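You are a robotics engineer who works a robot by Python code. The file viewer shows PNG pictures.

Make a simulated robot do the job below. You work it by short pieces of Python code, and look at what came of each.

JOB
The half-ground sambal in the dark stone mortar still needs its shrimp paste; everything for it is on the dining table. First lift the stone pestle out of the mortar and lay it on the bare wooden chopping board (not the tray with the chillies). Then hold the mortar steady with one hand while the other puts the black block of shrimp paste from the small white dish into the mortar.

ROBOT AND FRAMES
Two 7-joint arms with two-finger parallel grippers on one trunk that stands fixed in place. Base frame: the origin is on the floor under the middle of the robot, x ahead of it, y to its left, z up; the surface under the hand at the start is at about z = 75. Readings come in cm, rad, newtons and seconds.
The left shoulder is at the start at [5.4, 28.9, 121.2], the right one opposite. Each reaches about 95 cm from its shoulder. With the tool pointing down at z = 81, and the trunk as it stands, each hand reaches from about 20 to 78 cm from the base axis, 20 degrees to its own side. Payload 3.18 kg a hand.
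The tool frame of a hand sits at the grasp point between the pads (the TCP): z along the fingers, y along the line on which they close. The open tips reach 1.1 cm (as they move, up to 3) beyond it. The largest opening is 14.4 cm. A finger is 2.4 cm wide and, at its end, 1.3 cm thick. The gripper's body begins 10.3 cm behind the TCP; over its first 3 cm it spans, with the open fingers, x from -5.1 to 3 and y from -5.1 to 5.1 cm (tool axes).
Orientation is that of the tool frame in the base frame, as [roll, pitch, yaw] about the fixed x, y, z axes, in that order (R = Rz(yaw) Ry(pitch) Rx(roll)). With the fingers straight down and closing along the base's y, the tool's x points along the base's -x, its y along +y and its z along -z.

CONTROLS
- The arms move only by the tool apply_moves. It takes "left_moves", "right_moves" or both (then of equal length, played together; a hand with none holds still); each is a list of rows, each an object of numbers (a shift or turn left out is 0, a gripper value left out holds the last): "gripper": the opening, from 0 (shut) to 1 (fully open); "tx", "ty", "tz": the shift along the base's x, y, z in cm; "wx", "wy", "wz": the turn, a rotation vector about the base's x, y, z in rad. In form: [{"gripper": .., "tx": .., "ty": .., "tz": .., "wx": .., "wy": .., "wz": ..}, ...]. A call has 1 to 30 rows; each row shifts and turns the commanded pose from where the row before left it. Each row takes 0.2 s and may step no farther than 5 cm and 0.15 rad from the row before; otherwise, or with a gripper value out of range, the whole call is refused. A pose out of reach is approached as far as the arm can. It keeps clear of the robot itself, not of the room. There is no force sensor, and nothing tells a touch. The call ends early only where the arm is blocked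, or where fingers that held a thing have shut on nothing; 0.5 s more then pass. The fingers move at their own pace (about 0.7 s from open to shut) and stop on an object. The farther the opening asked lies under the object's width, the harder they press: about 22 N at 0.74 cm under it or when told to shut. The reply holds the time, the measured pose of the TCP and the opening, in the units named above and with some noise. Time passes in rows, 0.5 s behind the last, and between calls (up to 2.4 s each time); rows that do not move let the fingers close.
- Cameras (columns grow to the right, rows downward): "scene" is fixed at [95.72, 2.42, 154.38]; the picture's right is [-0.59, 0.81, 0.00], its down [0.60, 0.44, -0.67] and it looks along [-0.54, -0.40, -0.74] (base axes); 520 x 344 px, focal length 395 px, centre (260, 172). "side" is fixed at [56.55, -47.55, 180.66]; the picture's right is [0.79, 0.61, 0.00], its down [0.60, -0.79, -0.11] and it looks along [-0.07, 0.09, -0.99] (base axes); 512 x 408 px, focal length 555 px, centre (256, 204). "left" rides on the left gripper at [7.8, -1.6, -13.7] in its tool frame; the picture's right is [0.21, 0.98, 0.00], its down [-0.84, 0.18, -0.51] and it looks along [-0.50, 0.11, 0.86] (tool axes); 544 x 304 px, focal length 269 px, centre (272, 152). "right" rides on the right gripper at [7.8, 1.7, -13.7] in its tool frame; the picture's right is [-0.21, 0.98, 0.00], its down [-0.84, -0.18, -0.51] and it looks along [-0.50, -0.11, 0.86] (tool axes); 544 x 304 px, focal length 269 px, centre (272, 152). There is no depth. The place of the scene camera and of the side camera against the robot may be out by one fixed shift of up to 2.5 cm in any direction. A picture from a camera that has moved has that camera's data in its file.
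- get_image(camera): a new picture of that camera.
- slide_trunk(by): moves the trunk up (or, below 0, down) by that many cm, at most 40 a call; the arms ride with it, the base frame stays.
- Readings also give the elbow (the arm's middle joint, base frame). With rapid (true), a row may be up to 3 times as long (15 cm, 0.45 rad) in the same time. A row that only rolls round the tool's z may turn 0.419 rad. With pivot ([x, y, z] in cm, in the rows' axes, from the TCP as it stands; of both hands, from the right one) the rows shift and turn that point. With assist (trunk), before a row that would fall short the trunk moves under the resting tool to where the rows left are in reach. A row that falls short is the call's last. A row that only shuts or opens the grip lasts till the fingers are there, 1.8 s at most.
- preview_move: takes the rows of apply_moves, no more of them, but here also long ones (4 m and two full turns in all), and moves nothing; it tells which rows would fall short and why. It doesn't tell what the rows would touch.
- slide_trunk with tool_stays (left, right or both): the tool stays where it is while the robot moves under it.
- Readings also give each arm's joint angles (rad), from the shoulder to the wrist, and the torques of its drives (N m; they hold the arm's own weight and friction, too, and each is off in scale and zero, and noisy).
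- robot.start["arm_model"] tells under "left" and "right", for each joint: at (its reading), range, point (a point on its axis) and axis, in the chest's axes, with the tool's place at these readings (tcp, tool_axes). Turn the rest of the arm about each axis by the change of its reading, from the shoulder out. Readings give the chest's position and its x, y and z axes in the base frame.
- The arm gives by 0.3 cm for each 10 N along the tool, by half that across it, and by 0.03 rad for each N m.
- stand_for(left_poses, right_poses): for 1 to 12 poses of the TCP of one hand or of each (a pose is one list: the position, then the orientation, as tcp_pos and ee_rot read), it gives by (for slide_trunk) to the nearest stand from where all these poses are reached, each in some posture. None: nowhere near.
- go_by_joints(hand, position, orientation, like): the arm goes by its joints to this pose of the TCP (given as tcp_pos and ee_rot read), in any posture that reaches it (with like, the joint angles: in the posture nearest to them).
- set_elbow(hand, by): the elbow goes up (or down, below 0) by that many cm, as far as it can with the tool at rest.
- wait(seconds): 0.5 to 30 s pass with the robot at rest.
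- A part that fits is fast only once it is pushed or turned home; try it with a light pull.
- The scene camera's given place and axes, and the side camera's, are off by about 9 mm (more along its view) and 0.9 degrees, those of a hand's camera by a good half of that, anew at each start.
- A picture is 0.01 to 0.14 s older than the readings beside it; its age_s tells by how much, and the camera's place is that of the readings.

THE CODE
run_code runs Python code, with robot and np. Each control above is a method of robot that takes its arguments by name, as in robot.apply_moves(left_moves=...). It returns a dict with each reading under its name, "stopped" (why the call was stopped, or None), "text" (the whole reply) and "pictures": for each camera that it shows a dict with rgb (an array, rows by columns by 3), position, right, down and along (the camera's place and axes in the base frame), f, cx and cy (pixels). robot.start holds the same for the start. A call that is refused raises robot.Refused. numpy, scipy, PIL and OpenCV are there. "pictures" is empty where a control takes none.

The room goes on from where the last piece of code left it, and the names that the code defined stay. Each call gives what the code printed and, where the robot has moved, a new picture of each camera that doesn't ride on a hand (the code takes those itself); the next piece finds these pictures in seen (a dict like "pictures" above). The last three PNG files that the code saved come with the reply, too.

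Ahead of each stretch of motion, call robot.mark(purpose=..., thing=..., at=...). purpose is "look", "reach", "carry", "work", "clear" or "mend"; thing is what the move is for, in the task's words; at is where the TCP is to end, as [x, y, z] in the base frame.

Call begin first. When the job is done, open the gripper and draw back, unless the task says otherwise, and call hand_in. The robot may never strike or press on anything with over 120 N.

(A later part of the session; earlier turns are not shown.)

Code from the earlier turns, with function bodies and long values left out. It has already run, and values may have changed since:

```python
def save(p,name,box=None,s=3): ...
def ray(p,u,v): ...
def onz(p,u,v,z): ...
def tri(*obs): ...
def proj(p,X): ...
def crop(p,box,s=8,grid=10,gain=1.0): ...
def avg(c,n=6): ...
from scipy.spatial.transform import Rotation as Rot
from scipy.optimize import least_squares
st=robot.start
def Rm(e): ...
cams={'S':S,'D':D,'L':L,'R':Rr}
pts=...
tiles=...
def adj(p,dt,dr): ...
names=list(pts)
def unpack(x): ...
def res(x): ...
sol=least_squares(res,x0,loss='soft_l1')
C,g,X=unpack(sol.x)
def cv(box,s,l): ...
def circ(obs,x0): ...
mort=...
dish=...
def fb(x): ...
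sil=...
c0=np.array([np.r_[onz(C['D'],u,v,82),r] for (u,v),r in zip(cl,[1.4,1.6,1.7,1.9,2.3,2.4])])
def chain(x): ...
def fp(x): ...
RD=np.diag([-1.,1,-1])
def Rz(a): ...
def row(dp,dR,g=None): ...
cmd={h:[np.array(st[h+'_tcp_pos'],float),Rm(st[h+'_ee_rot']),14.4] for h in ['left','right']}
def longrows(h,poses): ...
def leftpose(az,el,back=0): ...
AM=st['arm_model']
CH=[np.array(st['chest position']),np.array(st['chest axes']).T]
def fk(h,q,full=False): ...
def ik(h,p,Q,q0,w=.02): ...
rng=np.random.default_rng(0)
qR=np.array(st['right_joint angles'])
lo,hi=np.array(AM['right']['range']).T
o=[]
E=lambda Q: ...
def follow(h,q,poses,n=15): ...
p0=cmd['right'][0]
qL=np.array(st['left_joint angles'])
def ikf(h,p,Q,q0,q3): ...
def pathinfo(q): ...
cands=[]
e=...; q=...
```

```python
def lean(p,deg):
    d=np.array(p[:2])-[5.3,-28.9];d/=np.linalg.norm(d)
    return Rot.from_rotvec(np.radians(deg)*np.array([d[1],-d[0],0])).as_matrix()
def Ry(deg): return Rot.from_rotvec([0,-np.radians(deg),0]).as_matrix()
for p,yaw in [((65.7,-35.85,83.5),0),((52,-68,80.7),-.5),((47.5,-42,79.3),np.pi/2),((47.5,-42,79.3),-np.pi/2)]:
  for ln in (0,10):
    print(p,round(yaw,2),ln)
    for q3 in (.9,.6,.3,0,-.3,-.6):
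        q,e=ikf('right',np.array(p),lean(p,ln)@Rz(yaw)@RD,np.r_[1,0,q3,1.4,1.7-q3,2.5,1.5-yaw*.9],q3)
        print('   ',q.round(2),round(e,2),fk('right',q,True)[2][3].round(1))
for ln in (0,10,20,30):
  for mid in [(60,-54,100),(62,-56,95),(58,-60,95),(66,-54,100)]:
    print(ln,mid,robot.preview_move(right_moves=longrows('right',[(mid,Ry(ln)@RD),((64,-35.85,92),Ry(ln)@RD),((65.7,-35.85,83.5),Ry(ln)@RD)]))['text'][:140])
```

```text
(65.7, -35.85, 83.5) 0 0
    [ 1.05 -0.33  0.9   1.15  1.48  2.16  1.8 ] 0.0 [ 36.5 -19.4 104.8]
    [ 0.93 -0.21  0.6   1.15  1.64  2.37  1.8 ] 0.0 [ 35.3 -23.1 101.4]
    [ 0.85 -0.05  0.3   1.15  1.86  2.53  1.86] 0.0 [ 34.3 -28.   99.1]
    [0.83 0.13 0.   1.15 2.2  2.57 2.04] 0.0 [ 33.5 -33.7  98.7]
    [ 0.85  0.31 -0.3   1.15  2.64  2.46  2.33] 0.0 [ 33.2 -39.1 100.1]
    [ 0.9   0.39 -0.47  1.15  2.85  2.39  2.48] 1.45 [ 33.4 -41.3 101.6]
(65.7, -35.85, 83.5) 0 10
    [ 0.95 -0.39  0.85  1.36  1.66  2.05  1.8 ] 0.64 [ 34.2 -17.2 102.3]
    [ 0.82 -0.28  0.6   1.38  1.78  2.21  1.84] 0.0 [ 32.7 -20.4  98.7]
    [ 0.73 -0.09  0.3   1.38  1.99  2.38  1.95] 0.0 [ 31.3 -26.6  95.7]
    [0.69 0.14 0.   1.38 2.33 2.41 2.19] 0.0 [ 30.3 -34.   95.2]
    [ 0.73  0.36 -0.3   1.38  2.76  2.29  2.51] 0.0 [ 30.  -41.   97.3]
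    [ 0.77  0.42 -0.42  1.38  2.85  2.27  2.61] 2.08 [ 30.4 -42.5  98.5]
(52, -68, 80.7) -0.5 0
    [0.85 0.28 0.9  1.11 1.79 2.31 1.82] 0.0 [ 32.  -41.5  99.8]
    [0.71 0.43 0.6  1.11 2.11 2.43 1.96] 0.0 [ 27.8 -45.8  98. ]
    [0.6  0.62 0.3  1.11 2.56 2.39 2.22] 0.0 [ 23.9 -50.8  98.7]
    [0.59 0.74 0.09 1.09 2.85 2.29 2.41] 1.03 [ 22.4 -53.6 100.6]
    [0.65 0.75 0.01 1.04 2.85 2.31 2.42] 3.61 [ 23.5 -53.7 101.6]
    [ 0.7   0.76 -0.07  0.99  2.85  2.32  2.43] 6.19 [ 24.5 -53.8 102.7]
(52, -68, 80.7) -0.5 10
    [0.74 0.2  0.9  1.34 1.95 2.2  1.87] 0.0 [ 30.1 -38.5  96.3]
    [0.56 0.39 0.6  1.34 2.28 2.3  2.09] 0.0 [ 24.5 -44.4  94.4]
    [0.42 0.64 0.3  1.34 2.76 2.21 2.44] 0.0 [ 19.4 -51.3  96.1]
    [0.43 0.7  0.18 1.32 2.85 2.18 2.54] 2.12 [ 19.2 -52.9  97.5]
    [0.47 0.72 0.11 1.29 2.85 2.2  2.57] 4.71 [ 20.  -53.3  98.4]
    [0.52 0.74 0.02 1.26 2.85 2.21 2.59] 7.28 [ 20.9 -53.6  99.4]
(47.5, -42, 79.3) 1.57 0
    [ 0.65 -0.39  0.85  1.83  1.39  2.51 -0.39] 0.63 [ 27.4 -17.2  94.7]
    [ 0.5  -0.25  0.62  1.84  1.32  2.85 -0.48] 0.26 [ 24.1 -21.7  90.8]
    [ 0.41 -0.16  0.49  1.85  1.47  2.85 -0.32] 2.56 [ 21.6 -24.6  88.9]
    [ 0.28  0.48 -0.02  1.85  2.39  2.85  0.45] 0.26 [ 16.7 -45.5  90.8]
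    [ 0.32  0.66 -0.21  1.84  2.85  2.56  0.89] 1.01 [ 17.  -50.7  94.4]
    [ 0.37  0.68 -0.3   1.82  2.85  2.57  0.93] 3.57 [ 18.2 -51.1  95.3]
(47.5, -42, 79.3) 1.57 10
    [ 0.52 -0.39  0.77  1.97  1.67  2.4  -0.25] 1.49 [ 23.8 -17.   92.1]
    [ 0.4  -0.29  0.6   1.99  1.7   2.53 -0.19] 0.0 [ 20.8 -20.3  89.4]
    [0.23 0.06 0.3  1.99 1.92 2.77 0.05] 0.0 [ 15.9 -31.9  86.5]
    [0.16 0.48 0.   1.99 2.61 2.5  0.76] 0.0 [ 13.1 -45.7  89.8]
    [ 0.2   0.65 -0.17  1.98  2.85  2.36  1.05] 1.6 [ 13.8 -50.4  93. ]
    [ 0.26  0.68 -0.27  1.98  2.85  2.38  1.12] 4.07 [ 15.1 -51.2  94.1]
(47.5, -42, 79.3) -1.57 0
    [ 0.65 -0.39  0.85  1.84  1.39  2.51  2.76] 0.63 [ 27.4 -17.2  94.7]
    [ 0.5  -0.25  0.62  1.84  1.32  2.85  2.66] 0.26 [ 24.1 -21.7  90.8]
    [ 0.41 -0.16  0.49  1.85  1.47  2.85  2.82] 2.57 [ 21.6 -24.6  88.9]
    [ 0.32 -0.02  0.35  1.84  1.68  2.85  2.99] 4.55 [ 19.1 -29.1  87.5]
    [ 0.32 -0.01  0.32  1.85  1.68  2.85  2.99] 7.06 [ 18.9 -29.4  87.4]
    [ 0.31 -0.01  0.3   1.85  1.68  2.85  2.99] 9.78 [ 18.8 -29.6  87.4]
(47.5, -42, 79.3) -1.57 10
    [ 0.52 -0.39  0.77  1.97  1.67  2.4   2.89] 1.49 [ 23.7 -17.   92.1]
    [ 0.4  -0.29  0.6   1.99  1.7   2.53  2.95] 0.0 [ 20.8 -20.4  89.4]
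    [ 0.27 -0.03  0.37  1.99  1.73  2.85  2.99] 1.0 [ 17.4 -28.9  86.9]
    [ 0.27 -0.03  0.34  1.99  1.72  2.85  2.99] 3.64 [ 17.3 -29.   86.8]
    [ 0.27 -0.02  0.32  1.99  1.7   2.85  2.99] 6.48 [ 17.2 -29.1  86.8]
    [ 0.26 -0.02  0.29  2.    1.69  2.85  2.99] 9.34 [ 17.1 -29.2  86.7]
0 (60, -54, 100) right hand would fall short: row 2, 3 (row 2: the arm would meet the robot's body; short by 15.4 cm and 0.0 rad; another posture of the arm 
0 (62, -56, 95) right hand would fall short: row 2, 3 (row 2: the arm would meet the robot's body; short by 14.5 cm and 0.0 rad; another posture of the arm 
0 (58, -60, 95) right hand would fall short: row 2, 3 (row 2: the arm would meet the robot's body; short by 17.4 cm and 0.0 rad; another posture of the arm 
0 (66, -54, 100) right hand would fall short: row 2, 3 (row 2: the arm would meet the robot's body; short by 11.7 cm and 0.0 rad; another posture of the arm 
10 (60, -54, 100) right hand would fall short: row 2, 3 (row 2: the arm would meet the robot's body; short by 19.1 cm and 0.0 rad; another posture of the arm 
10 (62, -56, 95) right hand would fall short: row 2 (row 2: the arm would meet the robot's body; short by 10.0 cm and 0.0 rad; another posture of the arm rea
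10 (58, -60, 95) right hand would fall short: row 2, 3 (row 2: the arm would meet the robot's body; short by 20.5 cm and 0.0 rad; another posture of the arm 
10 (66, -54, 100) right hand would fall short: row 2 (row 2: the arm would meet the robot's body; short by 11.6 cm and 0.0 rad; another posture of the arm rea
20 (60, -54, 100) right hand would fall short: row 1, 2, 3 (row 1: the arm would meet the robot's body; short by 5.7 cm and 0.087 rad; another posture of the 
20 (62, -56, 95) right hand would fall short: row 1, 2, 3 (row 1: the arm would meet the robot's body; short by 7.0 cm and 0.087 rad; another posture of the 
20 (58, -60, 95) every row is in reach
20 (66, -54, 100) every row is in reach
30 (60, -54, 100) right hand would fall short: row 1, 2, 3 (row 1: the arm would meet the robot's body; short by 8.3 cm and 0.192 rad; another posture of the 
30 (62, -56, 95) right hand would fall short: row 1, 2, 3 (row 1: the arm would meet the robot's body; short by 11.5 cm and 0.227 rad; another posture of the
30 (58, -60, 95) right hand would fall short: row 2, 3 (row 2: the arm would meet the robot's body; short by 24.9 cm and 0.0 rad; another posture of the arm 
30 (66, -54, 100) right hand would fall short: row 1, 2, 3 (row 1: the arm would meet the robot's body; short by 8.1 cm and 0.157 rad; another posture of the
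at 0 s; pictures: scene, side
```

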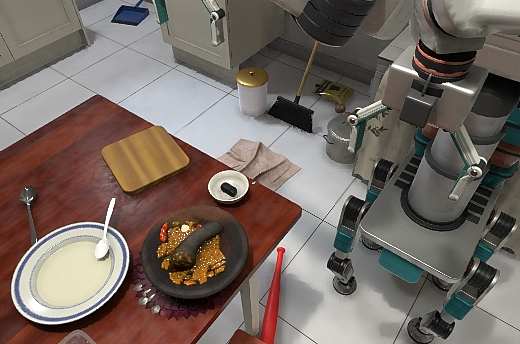

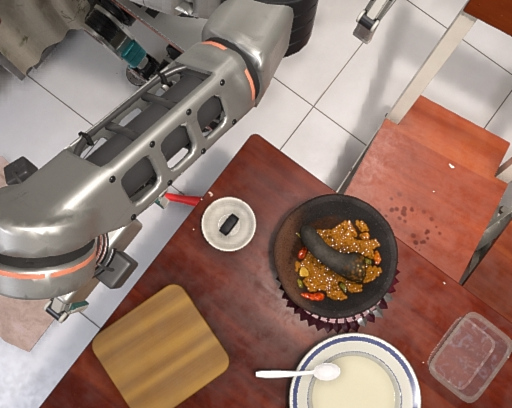

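```python
def seq(ln,lb,yaw):
    B=Rz(yaw)@Ry(ln)@RD;K=lambda l:Ry(l)@Rz(np.pi/2)@RD
    return [((66,-54,100),Ry(20)@RD),((64,-35.85,92),Ry(20)@RD),((65.2,-35.85,83.5),Ry(ln)@RD),((65,-35.85,90),Ry(ln)@RD),((52,-68,88),B),((52,-68,80.7),B),((51,-67,87),B),((46,-42,87),K(lb+5)),((47,-42,79.3),K(lb)),((47,-42,87),K(lb+5)),((65,-37,89),K(lb)),((65,-37,83.5),K(lb))]
for ln in (10,15,20):
  for lb in (0,5,10,15):
    for yaw in (0,-.4,.5):
        print(ln,lb,yaw,robot.preview_move(right_moves=longrows('right',seq(ln,lb,yaw)))['text'][:150])
for ln in (10,15,20):
  for q3 in (.3,.15,0):
    q,e=ikf('right',np.array([63,-35.85,92]),Ry(ln)@RD,np.r_[1,0,q3,1.4,1.7-q3,2.5,1.5],q3);print(ln,q.round(2),round(e,2),pathinfo(q))
```

```text
10 0 0 right hand would fall short: row 8, 9, 10, 11, 12 (row 8: the arm would meet the robot's body; short by 19.2 cm and 1.187 rad; another posture of the 
10 0 -0.4 right hand would fall short: row 8, 9, 10, 11, 12 (row 8: the arm would meet the robot's body; short by 17.5 cm and 1.361 rad; another posture of the 
10 0 0.5 right hand would fall short: row 8, 9, 10, 11, 12 (row 8: the arm would meet the robot's body; short by 17.6 cm and 0.75 rad; another posture of the a
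10 5 0 right hand would fall short: row 8, 9, 10, 11, 12 (row 8: the arm would meet the robot's body; short by 18.3 cm and 1.134 rad; another posture of the 
10 5 -0.4 right hand would fall short: row 8, 9, 10, 11 (row 8: the arm would meet the robot's body; short by 16.3 cm and 1.257 rad; another posture of the arm 
10 5 0.5 right hand would fall short: row 8, 9, 10, 11, 12 (row 8: the arm would meet the robot's body; short by 18.0 cm and 0.768 rad; another posture of the 
10 10 0 right hand would fall short: row 8, 9, 10, 11 (row 8: the arm would meet the robot's body; short by 17.6 cm and 1.082 rad; another posture of the arm 
10 10 -0.4 right hand would fall short: row 8, 9, 10, 11, 12 (row 8: the arm would meet the robot's body; short by 14.5 cm and 1.117 rad; another posture of the 
10 10 0.5 right hand would fall short: row 8, 9, 10, 11, 12 (row 8: the arm would meet the robot's body; short by 18.4 cm and 0.785 rad; another posture of the 
10 15 0 right hand would fall short: row 8, 9, 10, 11, 12 (row 8: the arm would meet the robot's body; short by 15.5 cm and 0.96 rad; another posture of the a
10 15 -0.4 right hand would fall short: row 8, 9, 10, 11, 12 (row 8: the arm would meet the robot's body; short by 13.3 cm and 1.012 rad; another posture of the 
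10 15 0.5 right hand would fall short: row 8, 9, 10, 11, 12 (row 8: the arm would meet the robot's body; short by 18.8 cm and 0.82 rad; another posture of the a
15 0 0 every row is in reach
15 0 -0.4 every row is in reach
15 0 0.5 every row is in reach
15 5 0 every row is in reach
15 5 -0.4 every row is in reach
15 5 0.5 every row is in reach
15 10 0 every row is in reach
15 10 -0.4 every row is in reach
15 10 0.5 every row is in reach
15 15 0 every row is in reach
15 15 -0.4 every row is in reach
15 15 0.5 every row is in reach
20 0 0 every row is in reach
20 0 -0.4 every row is in reach
20 0 0.5 every row is in reach
20 5 0 every row is in reach
20 5 -0.4 every row is in reach
20 5 0.5 every row is in reach
20 10 0 every row is in reach
20 10 -0.4 every row is in reach
20 10 0.5 every row is in reach
20 15 0 every row is in reach
20 15 -0.4 every row is in reach
20 15 0.5 every row is in reach
10 [ 0.8  -0.16  0.37  1.56  1.46  2.85  1.43] 1.0 (np.float64(9.4), np.float64(42.2), np.float64(91.6))
10 [ 0.76 -0.07  0.25  1.55  1.62  2.85  1.56] 1.96 (np.float64(11.4), np.float64(45.5), np.float64(91.1))
10 [ 0.74  0.28 -0.1   1.56  2.19  2.85  1.96] 1.48 (np.float64(18.5), np.float64(58.2), np.float64(91.4))
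15 [ 0.74 -0.11  0.3   1.66  1.6   2.85  1.5 ] 0.02 (np.float64(10.2), np.float64(42.9), np.float64(92.0))
15 [0.7  0.03 0.16 1.65 1.81 2.85 1.68] 0.64 (np.float64(12.8), np.float64(47.4), np.float64(91.6))
15 [ 0.69  0.2  -0.01  1.66  2.07  2.85  1.89] 0.22 (np.float64(16.3), np.float64(53.7), np.float64(91.9))
20 [ 0.68 -0.11  0.3   1.74  1.8   2.68  1.67] 0.0 (np.float64(10.5), np.float64(43.3), np.float64(92.0))
20 [0.65 0.04 0.15 1.74 1.97 2.73 1.81] 0.0 (np.float64(13.1), np.float64(47.6), np.float64(92.0))
20 [0.63 0.21 0.   1.74 2.23 2.68 2.05] 0.0 (np.float64(16.3), np.float64(54.1), np.float64(92.0))
at 0 s; pictures: scene, side
```

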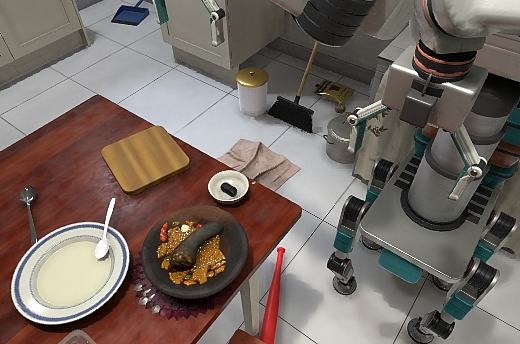

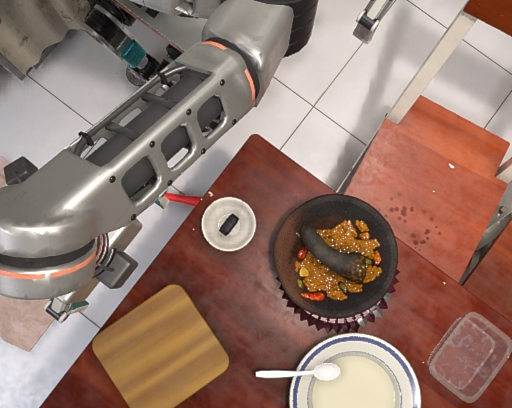

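```python
K=lambda l:Ry(l)@Rz(np.pi/2)@RD
for p,Q,yaw in [((65.7,-35.85,92),RD,0),((65.7,-35.85,83.5),RD,0),((64,-35.85,92),Ry(20)@RD,0),((52,-68,80.7),RD,0),((46,-42,87),K(5),1.57),((47.5,-42,79.3),K(0),1.57),((65,-37,89),K(0),1.57)]:
    print(p)
    for q3,w in [(2.53,(.5,1.2,2.2)),(2.35,(.6,1.3,2.1)),(2.1,(.7,1.5,2)),(-.1,(2.3,2.7,2)),(-.3,(2.7,2.7,2.3))]:
        q,e=ikf('right',np.array(p),Q,np.r_[2 if q3>1 else .7,0,q3,1.4,w[0],w[1],w[2]-yaw],q3)
        print('   ',q.round(2),round(e,2),fk('right',q,True)[2][3].round(1),pathinfo(q) if p[2]==92 else '')
s0=seq(20,0,0)
for n in (1,2,3,9):
  p=s0[n-1][0]
  for l in (-15,-30,50,70):
    Q=Ry(l)@(RD if n<5 else K(0))
    print(n,l,robot.preview_move(right_moves=longrows('right',s0[:n]+[(p,Q)]))['text'][:150])
```

```text
(65.7, -35.85, 92)
    [ 1.99 -0.23  2.53  1.22  0.46  1.19  2.26] 0.0 [ 39.3 -22.2 133. ] (np.float64(8.9), np.float64(42.9), np.float64(91.9))
    [ 1.92 -0.32  2.35  1.22  0.62  1.3   2.14] 0.0 [ 39.4 -19.7 130.7] (np.float64(6.9), np.float64(40.6), np.float64(92.0))
    [ 1.81 -0.39  2.11  1.21  0.78  1.46  2.02] 0.17 [ 39.5 -17.5 127.2] (np.float64(5.0), np.float64(38.9), np.float64(92.0))
    [ 0.95  0.26 -0.19  1.18  2.22  2.85  1.94] 1.62 [ 35.5 -37.7 102.7] (np.float64(21.4), np.float64(63.8), np.float64(91.3))
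    [ 0.96  0.34 -0.32  1.22  2.38  2.85  2.04] 0.33 [ 35.1 -40.2 103.5] (np.float64(23.7), np.float64(68.5), np.float64(91.9))
(65.7, -35.85, 83.5)
    [ 1.83 -0.22  2.53  1.15  0.56  1.08  2.29] 0.0 [ 40.8 -22.9 127.3] 
    [ 1.76 -0.29  2.35  1.15  0.73  1.18  2.18] 0.0 [ 40.6 -20.6 125.2] 
    [ 1.65 -0.37  2.1   1.15  0.91  1.34  2.06] 0.0 [ 40.2 -18.2 121.9] 
    [ 0.83  0.19 -0.1   1.15  2.34  2.55  2.13] 0.0 [ 33.4 -35.6  98.9] 
    [ 0.85  0.31 -0.3   1.15  2.64  2.46  2.33] 0.0 [ 33.2 -39.1 100.1] 
(64, -35.85, 92)
    [ 2.11 -0.37  2.53  1.7   1.27  0.78  1.74] 0.0 [ 36.5 -17.4 136.5] (np.float64(7.6), np.float64(40.4), np.float64(92.0))
    [ 2.08 -0.39  2.46  1.68  1.28  0.86  1.72] 1.31 [ 36.8 -16.8 135.3] (np.float64(6.9), np.float64(39.5), np.float64(92.0))
    [ 2.03 -0.39  2.39  1.64  1.27  0.96  1.69] 3.44 [ 37.5 -17.  133.9] (np.float64(6.4), np.float64(38.9), np.float64(91.9))
    [ 0.66  0.3  -0.1   1.7   2.46  2.56  2.26] 0.0 [ 28.7 -39.5  95.3] (np.float64(18.9), np.float64(59.9), np.float64(92.0))
    [ 0.7   0.49 -0.3   1.7   2.83  2.37  2.59] 0.0 [ 28.2 -45.2  98. ] (np.float64(23.6), np.float64(71.9), np.float64(92.0))
(52, -68, 80.7)
    [1.82 0.43 2.53 1.11 0.44 0.98 1.81] 0.0 [ 37.4 -45.7 126.4] 
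    [1.74 0.33 2.35 1.11 0.68 1.1  1.66] 0.0 [ 38.9 -42.9 124.2] 
    [1.6  0.23 2.1  1.11 0.94 1.3  1.51] 0.0 [ 40.1 -39.9 120.1] 
    [0.61 0.74 0.06 1.07 2.85 2.3  1.91] 1.89 [ 22.8 -53.7 100.9] 
    [0.65 0.75 0.01 1.04 2.85 2.31 1.92] 3.61 [ 23.5 -53.7 101.6] 
(46, -42, 87)
    [ 2.14 -0.26  2.53  2.05  1.25  0.76 -0.13] 0.0 [ 37.  -21.4 137.9] 
    [ 2.02 -0.39  2.37  2.05  1.29  0.99 -0.22] 0.18 [ 37.6 -17.1 133.7] 
    [ 1.96 -0.39  2.29  2.02  1.28  1.1  -0.26] 2.3 [ 38.2 -17.2 132.1] 
    [ 0.31  0.72 -0.1   2.05  2.73  2.82  0.75] 0.0 [ 16.2 -52.8  95.9] 
    [ 0.35  0.77 -0.18  2.04  2.85  2.73  0.88] 1.43 [ 16.9 -53.9  97.4] 
(47.5, -42, 79.3)
    [ 1.92 -0.24  2.53  1.84  1.2   0.77  0.02] 0.0 [ 40.  -22.1 130.5] 
    [ 1.8  -0.37  2.35  1.84  1.28  0.99 -0.08] 0.0 [ 39.7 -17.8 126.6] 
    [ 1.73 -0.39  2.25  1.82  1.28  1.13 -0.12] 1.79 [ 39.8 -17.3 124.2] 
    [ 0.29  0.56 -0.1   1.84  2.63  2.7   0.68] 0.0 [ 16.6 -48.   92.3] 
    [ 0.32  0.66 -0.21  1.84  2.85  2.56  0.89] 1.01 [ 17.  -50.7  94.4] 
(65, -37, 89)
    [ 1.95 -0.22  2.53  1.24  0.51  1.13  0.67] 0.0 [ 39.8 -22.8 131.5] 
    [ 1.87 -0.3   2.35  1.24  0.68  1.24  0.55] 0.0 [ 39.9 -20.3 129.2] 
    [ 1.76 -0.39  2.1   1.24  0.85  1.41  0.42] 0.0 [ 39.8 -17.7 125.6] 
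    [ 0.88  0.24 -0.13  1.22  2.15  2.85  0.32] 0.51 [ 34.2 -37.4 100.6] 
    [ 0.9   0.35 -0.3   1.24  2.47  2.74  0.55] 0.0 [ 33.8 -40.7 101.8] 
1 -15 right hand would fall short: row 2 (row 2: the arm is stretched; short by 0.0 cm and 0.07 rad; the last pose is in reach with the trunk moved by -10.0
1 -30 right hand would fall short: row 2 (row 2: the arm is stretched; short by 0.1 cm and 0.314 rad; no clear posture reaches the last pose from here; with
1 50 right hand would fall short: row 2 (row 2: the arm would meet the robot's body; short by 0.1 cm and 0.262 rad; another posture of the arm reaches the 
1 70 right hand would fall short: row 2 (row 2: the arm would meet the robot's body; short by 0.0 cm and 0.436 rad; another posture of the arm reaches the 
2 -15 right hand would fall short: row 3 (row 3: the arm would meet the robot's body; short by 0.0 cm and 0.471 rad; another posture of the arm reaches the 
2 -30 right hand would fall short: row 3 (row 3: the arm would meet the robot's body; short by 0.0 cm and 0.716 rad; the last pose is in reach with the trun
2 50 right hand would fall short: row 3 (row 3: the arm would meet the robot's body; short by 0.0 cm and 0.506 rad; another posture of the arm reaches the 
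2 70 right hand would fall short: row 3 (row 3: the arm would meet the robot's body; short by 0.0 cm and 0.873 rad; another posture of the arm reaches the 
3 -15 every row is in reach
3 -30 right hand would fall short: row 4 (row 4: the arm is stretched; short by 0.1 cm and 0.157 rad; the last pose is in reach with the trunk moved by -20.
3 50 right hand would fall short: row 4 (row 4: the arm would meet the robot's body; short by 0.0 cm and 0.454 rad; another posture of the arm reaches the 
3 70 right hand would fall short: row 4 (row 4: the arm would meet the robot's body; short by 0.0 cm and 0.297 rad; another posture of the arm reaches the 
9 -15 every row is in reach
9 -30 right hand would fall short: row 10 (row 10: joint 5, 6 at its end (1 is at the shoulder); short by 0.1 cm and 0.192 rad; another posture of the arm r
9 50 right hand would fall short: row 10 (row 10: the arm would meet the robot's body; short by 0.0 cm and 0.192 rad; another posture of the arm reaches th
9 70 right hand would fall short: row 10 (row 10: the arm would meet the robot's body; short by 0.0 cm and 0.541 rad; another posture of the arm reaches th
at 0 s; pictures: scene, side
```

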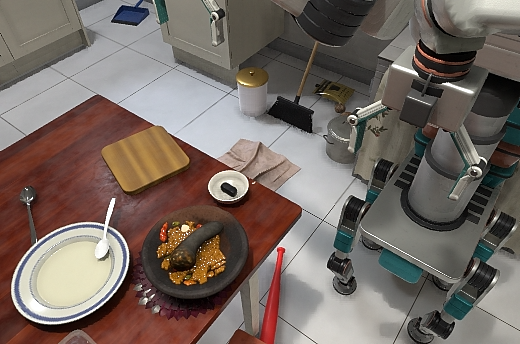

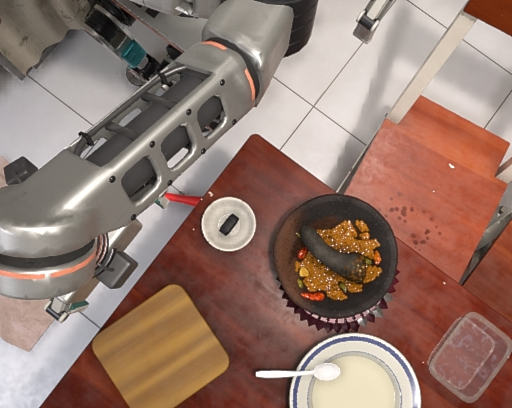

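```python
pA=np.array([63.0,-35.85,90.5]);QA=Ry(18)@RD
for q3 in (.2,.1):
    qA,e=ikf('right',pA,QA,np.r_[1,0,q3,1.4,1.7-q3,2.5,1.5],q3);print(qA.round(2),e,pathinfo(qA))
    for s_ in np.linspace(0,1,9):
        p,Q,J=fk('right',qR+(qA-qR)*s_,True);print(p.round(1),Q[:,2].round(2),Q[:,1].round(2),J[3].round(1))
```

```text
[ 0.65 -0.01  0.2   1.7   1.91  2.7   1.77] 2.1823518711587e-13 (np.float64(12.4), np.float64(47.0), np.float64(90.5))
[ 42.  -54.2 113.8] [-0. -0. -1.] [ 0.  1. -0.] [ 41.  -22.9 126.3]
[ 45.6 -56.3 113.3] [ 0.09 -0.12 -0.99] [ 0.11  0.99 -0.11] [ 41.5 -23.8 122. ]
[ 49.5 -57.4 112.8] [ 0.17 -0.22 -0.96] [ 0.19  0.96 -0.18] [ 41.4 -24.6 117.6]
[ 53.5 -57.3 111.9] [ 0.25 -0.28 -0.93] [ 0.23  0.95 -0.23] [ 40.7 -25.5 113.2]
[ 57.5 -55.6 110.2] [ 0.32 -0.31 -0.9 ] [ 0.23  0.94 -0.24] [ 39.5 -26.2 108.9]
[ 61.  -52.5 107.3] [ 0.38 -0.28 -0.88] [ 0.2   0.95 -0.22] [ 37.8 -27.  104.7]
[ 63.5 -47.9 102.9] [ 0.4  -0.22 -0.89] [ 0.14  0.97 -0.18] [ 35.5 -27.7 100.8]
[ 64.4 -42.2  97.2] [ 0.38 -0.12 -0.92] [ 0.07  0.99 -0.1 ] [ 32.6 -28.5  97.1]
[ 63.  -35.8  90.5] [ 0.31  0.   -0.95] [-0.  1. -0.] [ 29.3 -29.2  93.8]
[0.64 0.09 0.1  1.7  2.06 2.7  1.9 ] 2.5611089519263987e-14 (np.float64(14.3), np.float64(50.5), np.float64(90.5))
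[ 42.  -54.2 113.8] [-0. -0. -1.] [ 0.  1. -0.] [ 41.  -22.9 126.3]
[ 45.7 -56.9 113.7] [ 0.1  -0.13 -0.99] [ 0.13  0.98 -0.12] [ 41.5 -24.2 122. ]
[ 49.7 -58.5 113.8] [ 0.2  -0.24 -0.95] [ 0.23  0.95 -0.2 ] [ 41.5 -25.5 117.5]
[ 53.9 -58.6 113.5] [ 0.29 -0.32 -0.9 ] [ 0.27  0.93 -0.24] [ 40.8 -26.8 113. ]
[ 58.2 -57.  112.2] [ 0.37 -0.34 -0.87] [ 0.27  0.93 -0.25] [ 39.5 -28.  108.7]
[ 62.  -53.5 109.3] [ 0.43 -0.31 -0.85] [ 0.23  0.94 -0.23] [ 37.7 -29.2 104.5]
[ 64.5 -48.6 104.6] [ 0.45 -0.24 -0.86] [ 0.16  0.97 -0.18] [ 35.3 -30.4 100.5]
[ 65.1 -42.5  98.2] [ 0.41 -0.13 -0.9 ] [ 0.08  0.99 -0.11] [ 32.3 -31.5  96.9]
[ 63.  -35.8  90.5] [ 0.31  0.   -0.95] [-0.  1. -0.] [ 28.8 -32.6  93.6]
at 0 s; pictures: none, as the robot has not moved
```

```python
qA,e=ikf('right',pA,QA,np.r_[1,0,.15,1.4,1.6,2.5,1.5],.15)
robot.mark(purpose='reach',thing='stone pestle',at=[65.1,-35.85,83.5])
r=robot.go_by_joints(hand='right',position=pA.tolist(),orientation=E(QA),like=qA.tolist())
print(r['text'])
cmd['right']=[pA.copy(),QA.copy(),14.4]
R1=avg('right');r1=r
crop(R1,(0,0,544,304),3,grid=20,gain=1.3).save('a.png')
```

```text
time: 4.4
left_tcp_pos: [49.34, -4.3, 109.91]
left_ee_rot: [-3.141, -0.002, 3.141]
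left_opening: 14.4
left_joint angles: [2.035, 0.052, -1.751, 1.442, -1.667, 1.798, -2.374]
left_joint torques: [23.47, 3.37, 10.14, -4.25, 0.1, -0.08, 0.08]
left_elbow: [38.44, 27.46, 136.47]
right_tcp_pos: [62.96, -35.82, 90.54]
right_ee_rot: [3.141, 0.314, 3.14]
right_opening: 14.36
right_joint angles: [0.649, -0.005, 0.195, 1.707, 1.911, 2.712, 1.77]
right_joint torques: [23.58, -1.12, -2.96, 7.91, 0.03, 0.09, -0.15]
right_elbow: [29.44, -29.45, 93.94]
trunk travel left (down, up): [-29.2, 7.8]
chest position: [3.29, -0.05, 121.34]
chest axes: [[0.9998, 0.0, -0.0176], [0.0, 1.0, 0.0], [0.0176, 0.0, 0.9998]]
at 4 s; pictures: scene, side, a.png
```

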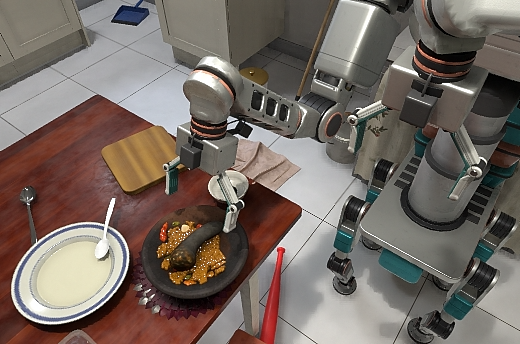

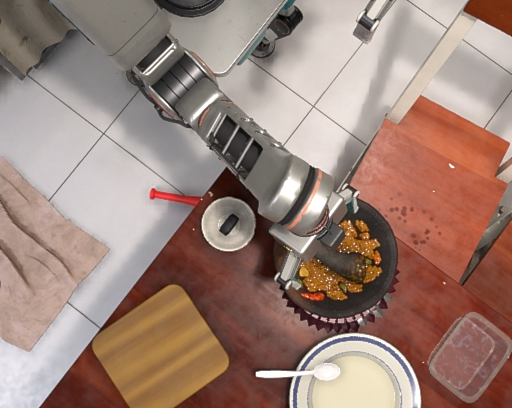

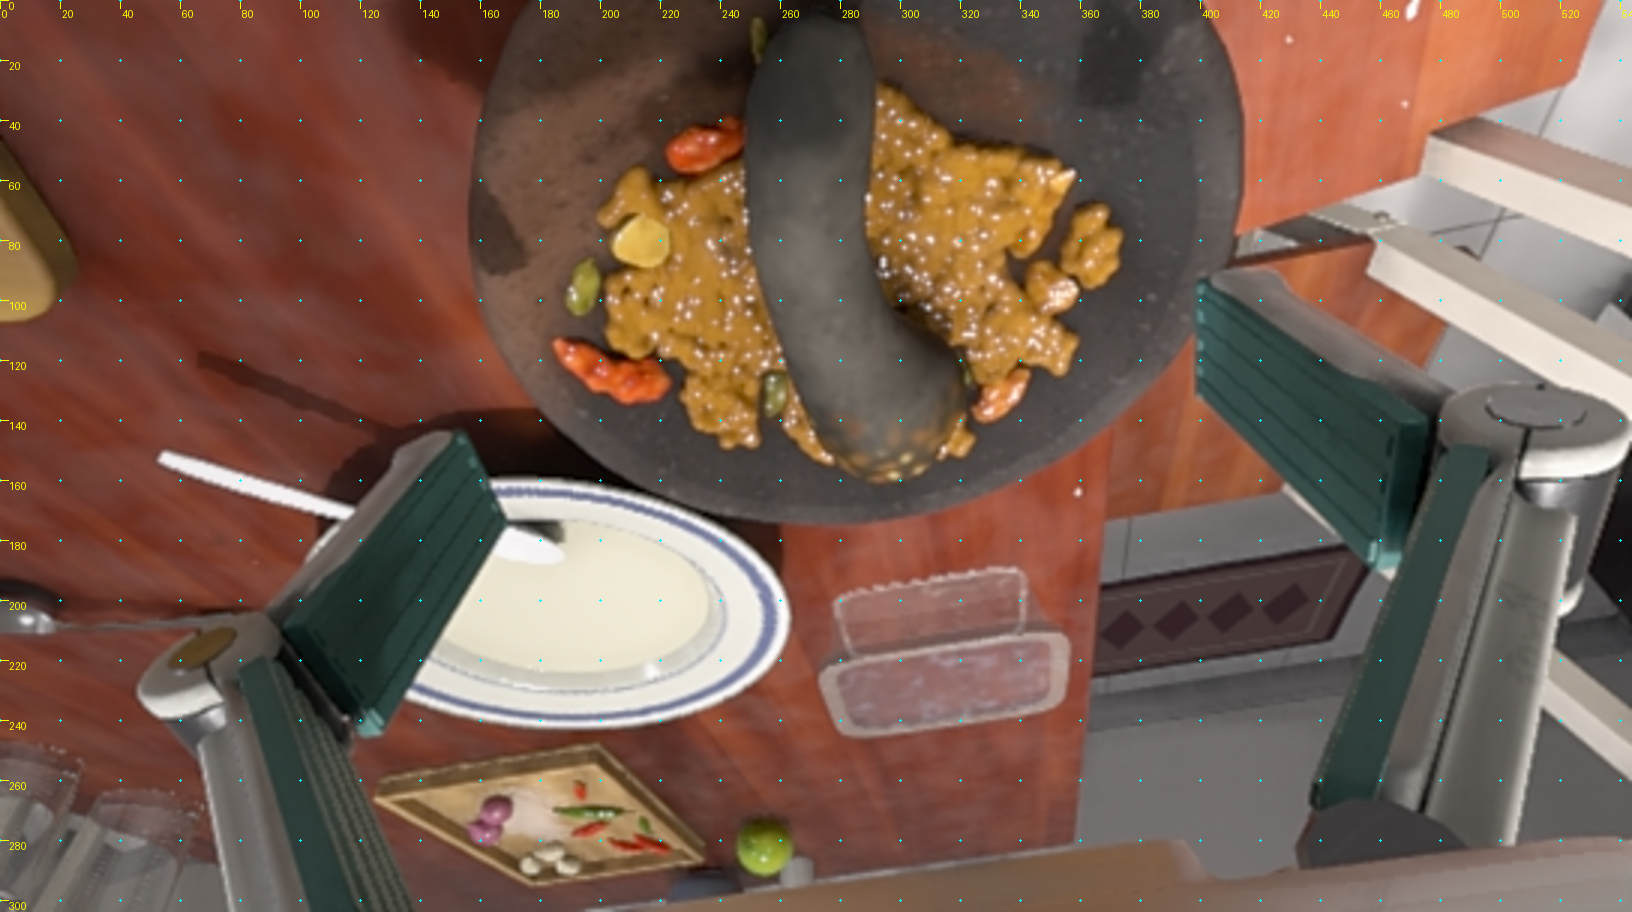

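```python
cams['R1']=R1
for n,uv in dict(garlic=(213.7,80.3),green=(194.3,95.3),chilitip=(185,113.7),crumb3=(359.3,164),spoon=(53,152.3),orange=(333.5,131.7),chair=(470.7,2.5),seat1=(525.5,25)).items(): pts[n]['R1']=uv
pts['green3']=dict(D=(342.5,287),R=(373.5,173),R1=(258.3,131.3))
pts['blob']=dict(D=(364.3,235.7),S=(210.5,274),R1=(350.5,95.7))
pts['blob2']=dict(D=(362,225.7),S=(219.7,270),R1=(364,81.7))
pts['notch']=dict(D=(353.5,238.5),S=(207.8,266.3),R1=(336,84.5))
def Mc(p): return np.stack([p['right'],p['down'],p['along']],1)
def hadj(p,v): M=Mc(p);return adj(p,M@v[:3],M@v[3:])
tips={'R':[(1,1,(398.5,93.5)),(-1,1,(399,133)),(1,-1,(154.3,144)),(-1,-1,(169.5,175))],'L':[(1,-1,(141.5,97.5)),(-1,-1,(143,137)),(1,1,(392.5,147)),(-1,1,(377,179))]}
def unpack(x):
    sh=x[:3];cc={};V=x[3:27].reshape(4,6)
    for c in cams:
        v=V['SDLR'.index(c[0])]
        cc[c]=adj(cams[c],v[:3]+sh,v[3:]) if c[0] in 'SD' else hadj(cams[c],v)
    return cc,x[27:34],x[34:].reshape(-1,3)
def res(x):
    cc,g,X=unpack(x);r=list(x[:3]/1.3)
    for i,c in enumerate('SDLR'):
        v=x[3+6*i:9+6*i];k=1 if c in 'SD' else .55
        r+=list(v[:3]/(.6*k))+list(v[3:]/(.009*k))
    for n,Xi in zip(names,X):
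        for c,uv in pts[n].items(): r+=list((proj(cc[c],Xi)-uv)/.6)
    for c,uv,i,j in tiles:
        q=np.array([g[0],g[1],0])+Rot.from_rotvec([0,0,g[3]]).apply([i*g[2],j*g[2],0]); r+=list((proj(cc[c],q)-uv)/.8)
    zs=X[[names.index(n) for n in ['crumb','crumb2','crumb3','farcorner','nearcorner']],2]
    r+=list((zs-zs.mean())/.2)
    for c,h in [('R','right'),('L','left')]:
        for a,b,uv in tips[c]: r+=list((proj(cc[c],np.array(st[h+'_tcp_pos'])+Rm(st[h+'_ee_rot'])@[a*g[4],b*g[5],g[6]])-uv)/1.)
    r+=[(g[4]-1.1)/.15,(g[5]-7.2)/.1,(g[6]-1.0)/.3]
    return np.array(r)
def bundle():
    global names,sol,C,g,X,V
    names=list(pts);X0=np.array([tri(*[(cams[c],*uv) for c,uv in pts[n].items()])[0] for n in names])
    sol=least_squares(res,np.r_[np.zeros(27),40,-40,50,0,1.1,7.2,1,X0.ravel()],loss='soft_l1',x_scale='jac')
    C,g,X=unpack(sol.x);V=sol.x[3:27].reshape(4,6)
    print(sol.cost,sol.x[:3].round(2));print(V.round(3),g.round(2))
    for n,Xi in zip(names,X):print(n,Xi.round(2),{c:(proj(C[c],Xi)-uv).round(1).tolist() for c,uv in pts[n].items()})
    print(res(sol.x)[-19:].round(1))
np.set_printoptions(suppress=True,linewidth=150)
bundle()
sil['R1']=cv((0,0),3,[(765,45),(747,110),(745,200),(755,280),(778,350),(800,410),(835,460),(935,455),(965,400),(950,350),(900,315),(872,270),(865,210),(875,130),(868,50)])
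s=least_squares(fp,c0.ravel(),loss='soft_l1',f_scale=.1);PE=s.x.reshape(-1,4);print(PE.round(2));print(s.fun[62:77].round(2))
for uv in sil['R1']: print(onz(C['R1'],*uv,81.9).round(2),end=' ')
mort['R1']=cv((0,0),3,[(520,10),(468,210),(540,400),(840,524),(1050,460),(1190,320),(1245,150),(1205,10)])
print('mortar',circ(mort,[65,-34,82,11]));print('dish',circ(dish,[47,-42,78,5])[0])
s=least_squares(fb,[52,-68,77,-.3,9,10]);print('board',s.x.round(2))
```

```text
34.21490039380253 [-0.77  1.06 -0.37]
[[-1.628 -0.002 -1.116 -0.014 -0.006  0.019]
 [ 0.592  0.185  0.687  0.011 -0.003 -0.001]
 [-0.001  0.091  0.865  0.004 -0.002  0.   ]
 [-0.279  0.389  0.423  0.004 -0.002  0.005]] [ 39.94 -40.3   49.99   0.     1.21   7.29   0.99]
block [ 47.9  -42.16  77.16] {'S': [-0.2, 0.1], 'D': [-0.2, -0.1], 'R': [0.1, 0.0]}
garlic [ 64.16 -40.91  80.14] {'S': [-0.2, -0.1], 'D': [-0.4, 0.2], 'R': [0.0, 0.1], 'L': [0.0, -0.3], 'R1': [0.3, 0.1]}
green [ 64.77 -42.91  80.87] {'S': [0.2, -0.0], 'D': [0.0, -0.0], 'R': [-0.4, -0.2], 'L': [-0.0, -0.2], 'R1': [0.2, 0.2]}
chilitip [ 66.02 -44.32  81.44] {'S': [0.2, 0.5], 'D': [0.2, 0.0], 'R': [0.3, 0.4], 'L': [-0.2, 0.1], 'R1': [-0.2, -0.3]}
green2 [ 59.31 -36.15  80.38] {'D': [0.1, 0.4], 'R': [0.2, -2.1], 'L': [-0.1, 0.3]}
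crumb [ 41.31 -39.51  75.04] {'S': [-0.1, 0.3], 'D': [-0.1, -0.0], 'R': [-0.0, -0.1]}
crumb2 [ 40.6 -41.4  75. ] {'D': [0.2, -0.0], 'R': [-0.1, -0.1]}
crumb3 [ 87.02 -26.02  75.03] {'D': [0.0, 0.1], 'R': [-0.3, -0.2], 'L': [0.1, -0.0], 'R1': [0.1, 0.0]}
spoon [ 68.1  -60.35  80.38] {'S': [-0.0, -0.4], 'D': [-0.2, 0.2], 'R': [0.3, 0.4], 'R1': [0.1, -0.2]}
chair [80.49  4.46 44.99] {'D': [0.0, 0.6], 'L': [0.0, -0.2], 'R': [-0.0, -0.1], 'R1': [0.2, -0.0]}
seat1 [88.59 18.33 44.95] {'D': [-0.3, -0.5], 'L': [0.4, -0.3], 'R1': [-0.2, 0.9]}
farcorner [  41.04 -104.35   74.91] {'S': [0.7, 0.0], 'R': [-0.1, 0.4]}
nearcorner [ 40.86 -24.93  74.84] {'S': [-0.2, -0.4], 'D': [0.3, -0.1]}
orange [ 73.13 -30.75  80.46] {'S': [-0.1, 0.0], 'D': [-0.2, 0.1], 'R1': [0.2, 0.0]}
green3 [ 71.37 -38.69  79.94] {'D': [0.3, -0.2], 'R': [0.0, 0.1], 'R1': [-0.2, -0.1]}
blob [ 69.06 -28.87  80.03] {'D': [0.3, 0.2], 'S': [-0.1, -0.2], 'R1': [0.0, -0.1]}
blob2 [ 67.49 -27.76  80.42] {'D': [-0.4, -0.1], 'S': [-0.2, 0.2], 'R1': [0.1, 0.1]}
notch [ 67.73 -30.23  79.62] {'D': [0.4, -1.0], 'S': [2.3, 0.1], 'R1': [-0.9, 0.2]}
[ 0.6  0.3 -0.7 -0.7 -0.6 -0.   0.2  0.6  0.3  0.3  0.1 -0.2  0.1 -0.  -0.6  0.1  0.7  0.9 -0. ]
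[[ 60.5  -34.88  81.12   1.48]
 [ 62.29 -35.73  81.14   1.61]
 [ 65.23 -36.11  81.5    1.55]
 [ 67.45 -36.    81.9    1.65]
 [ 69.23 -35.24  82.14   2.05]
 [ 70.38 -34.91  82.24   2.54]]
[ 0.07  0.05  0.02  0.14  0.07  0.14 -0.03 -0.03  0.12  0.12  0.01  0.04  0.02  0.1  -0.09]
[ 59.01 -35.88  81.9 ] [ 60.35 -36.67  81.9 ] [ 62.63 -37.35  81.9 ] [ 65.11 -37.75  81.9 ] [ 67.79 -37.74  81.9 ] [ 70.51 -37.66  81.9 ] [ 73.29 -37.    81.9 ] [ 74.03 -33.47  81.9 ] [ 71.54 -32.21  81.9 ] [ 69.2  -32.52  81.9 ] [ 67.42 -33.88  81.9 ] [ 65.62 -34.45  81.9 ] [ 63.69 -34.34  81.9 ] [ 61.57 -33.74  81.9 ] [ 59.66 -33.61  81.9 ] mortar (array([ 66.84, -35.02,  81.29,  11.16]), array([-0.12,  0.05,  0.03,  0.21,  0.15, -0.28, -0.29,  0.25, -0.01, -0.1 , -0.03, -0.08, -0.18,  0.03, -0.18,  0.01,  0.13, -0.11,  0.05,  0.42,
        0.61, -0.3 ,  0.03,  0.01,  0.05, -0.14, -0.06,  0.33,  0.14, -0.15, -0.14,  0.16, -0.09, -0.27, -0.05, -0.09]))
dish [ 47.93 -42.11  78.57   5.11]
board [ 52.45 -68.38  76.94  -0.31   9.49   9.96]
at 4 s; pictures: none, as the robot has not moved
```

```python
from scipy.ndimage import gaussian_filter1d
def plan(h,way,n,blend=1.5,start=None,gk=None):
    """way: list of (pos,R); eased, corner-blended path in n rows; gk: (fractions, openings)"""
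    p,Q,g0=start or cmd[h]
    Ps=np.array([p]+[w[0] for w in way],float);W=np.array([np.zeros(3)]+[Rot.from_matrix(w[1]@Q.T).as_rotvec() for w in way])
    Z=np.c_[Ps,W*15];d=np.r_[0,np.cumsum(np.linalg.norm(np.diff(Z,axis=0),axis=1)+1e-6)]
    N=400;u=np.linspace(0,d[-1],N);F=np.stack([np.interp(u,d,Z[:,k]) for k in range(6)],1)
    if len(way)>1:
        F=gaussian_filter1d(np.r_[2*F[0]-F[:0:-1],F,2*F[-1]-F[-2::-1]],blend/d[-1]*N,axis=0)[N-1:2*N-1]
    t=np.linspace(0,1,n+1);s=(1-np.cos(np.pi*t))/2
    G=np.stack([np.interp(s*d[-1],u,F[:,k]) for k in range(6)],1);G[0]=Z[0];G[-1]=Z[-1]
    Rs=Rot.from_rotvec(G[:,3:]/15).as_matrix()
    gs=np.interp(t,*gk) if gk else [None]*(n+1)
    rows=[row(G[i+1,:3]-G[i,:3],Rs[i+1]@Rs[i].T,gs[i+1]) for i in range(n)]
    return rows,[Ps[-1].copy(),way[-1][1].copy(),gs[-1] if gk else g0]
def mx(rows): return round(max(np.linalg.norm([r.get(k,0) for k in('tx','ty','tz')]) for r in rows),2),round(max(np.linalg.norm([r.get(k,0) for k in('wx','wy','wz')]) for r in rows),3)
pG=np.array([65.65,-36.08,83.3]);QG=Ry(15)@RD
rows1,e1=plan('right',[(pG,QG)],9,gk=([0,.45,1],[14.4,5.6,5.6]))
print(mx(rows1),robot.preview_move(right_moves=rows1)['text'])
for yaw in (0,-.31,.47):
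  for lb in (0,5):
    B=Rz(yaw)@QG
    print(yaw,lb,robot.preview_move(right_moves=longrows('right',[(pG,QG),(pG+[0,0,7],QG),((52,-68.4,89),B),((52,-68.4,80.6),B),((51,-68,87),B),((47,-42.2,86),K(lb+5)),((47.9,-42.2,79),K(lb)),((47.9,-42.2,87),K(lb+5)),((66,-36,89),K(10)),((66,-36,83),K(5))]))['text'])
```

```text
(np.float64(1.33), np.float64(0.009)) every row is in reach
0 0 every row is in reach
0 5 every row is in reach
-0.31 0 every row is in reach
-0.31 5 every row is in reach
0.47 0 every row is in reach
0.47 5 every row is in reach
at 4 s; pictures: scene, side
```

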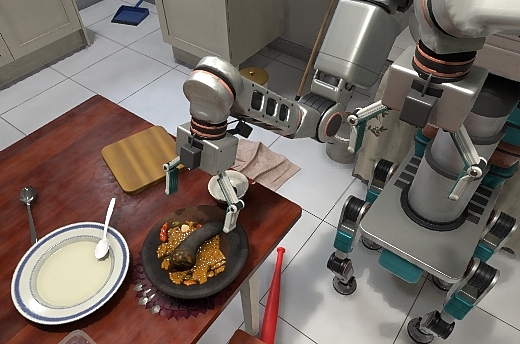

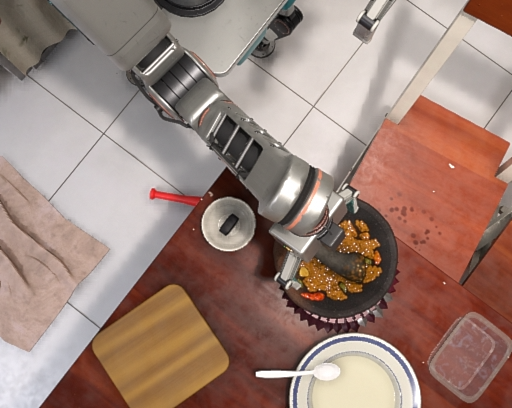

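```python
def show(r,hs=('right',)):
    print('t',r['time'],'stopped',r['stopped'],'chest',r['chest position'])
    for h in hs: print(h,r[h+'_tcp_pos'],r[h+'_ee_rot'],'open',r[h+'_opening'],'\n q',r[h+'_joint angles'],'\n tau',r[h+'_joint torques'],'elbow',r[h+'_elbow'],'err',(np.array(r[h+'_tcp_pos'])-cmd[h][0]).round(2))
def hc(h,n=4): return hadj(avg(h,n),V[3 if h=='right' else 2])
def fc(c,n=4):
    p=dict(C['S' if c=='scene' else 'D']);p['rgb']=avg(c,n)['rgb'];return p
robot.mark(purpose='reach',thing='stone pestle',at=pG.tolist())
r=robot.apply_moves(right_moves=rows1);cmd['right']=e1;show(r)
R2=hc('right');crop(R2,(0,0,544,304),3,grid=20,gain=1.3).save('a.png')
crop(fc('scene'),(125,160,265,325),6,gain=1.4).save('b.png')
```

```text
t 6.3 stopped stopped in row 8 (right hand): the arm was blocked (arm near the robot's body); the commanded pose is now the measured one chest [3.26, -0.05, 121.35]
right [64.73, -36.07, 85.75] [3.137, 0.279, -3.141] open 5.62 
 q [0.668, -0.098, 0.312, 1.559, 2.021, 2.409, 1.902] 
 tau [23.29, -1.16, -4.44, 8.8, 0.06, -0.18, -0.24] elbow [29.49, -26.27, 94.0] err [-0.92  0.01  2.45]
at 6 s; pictures: scene, side, a.png, b.png
```

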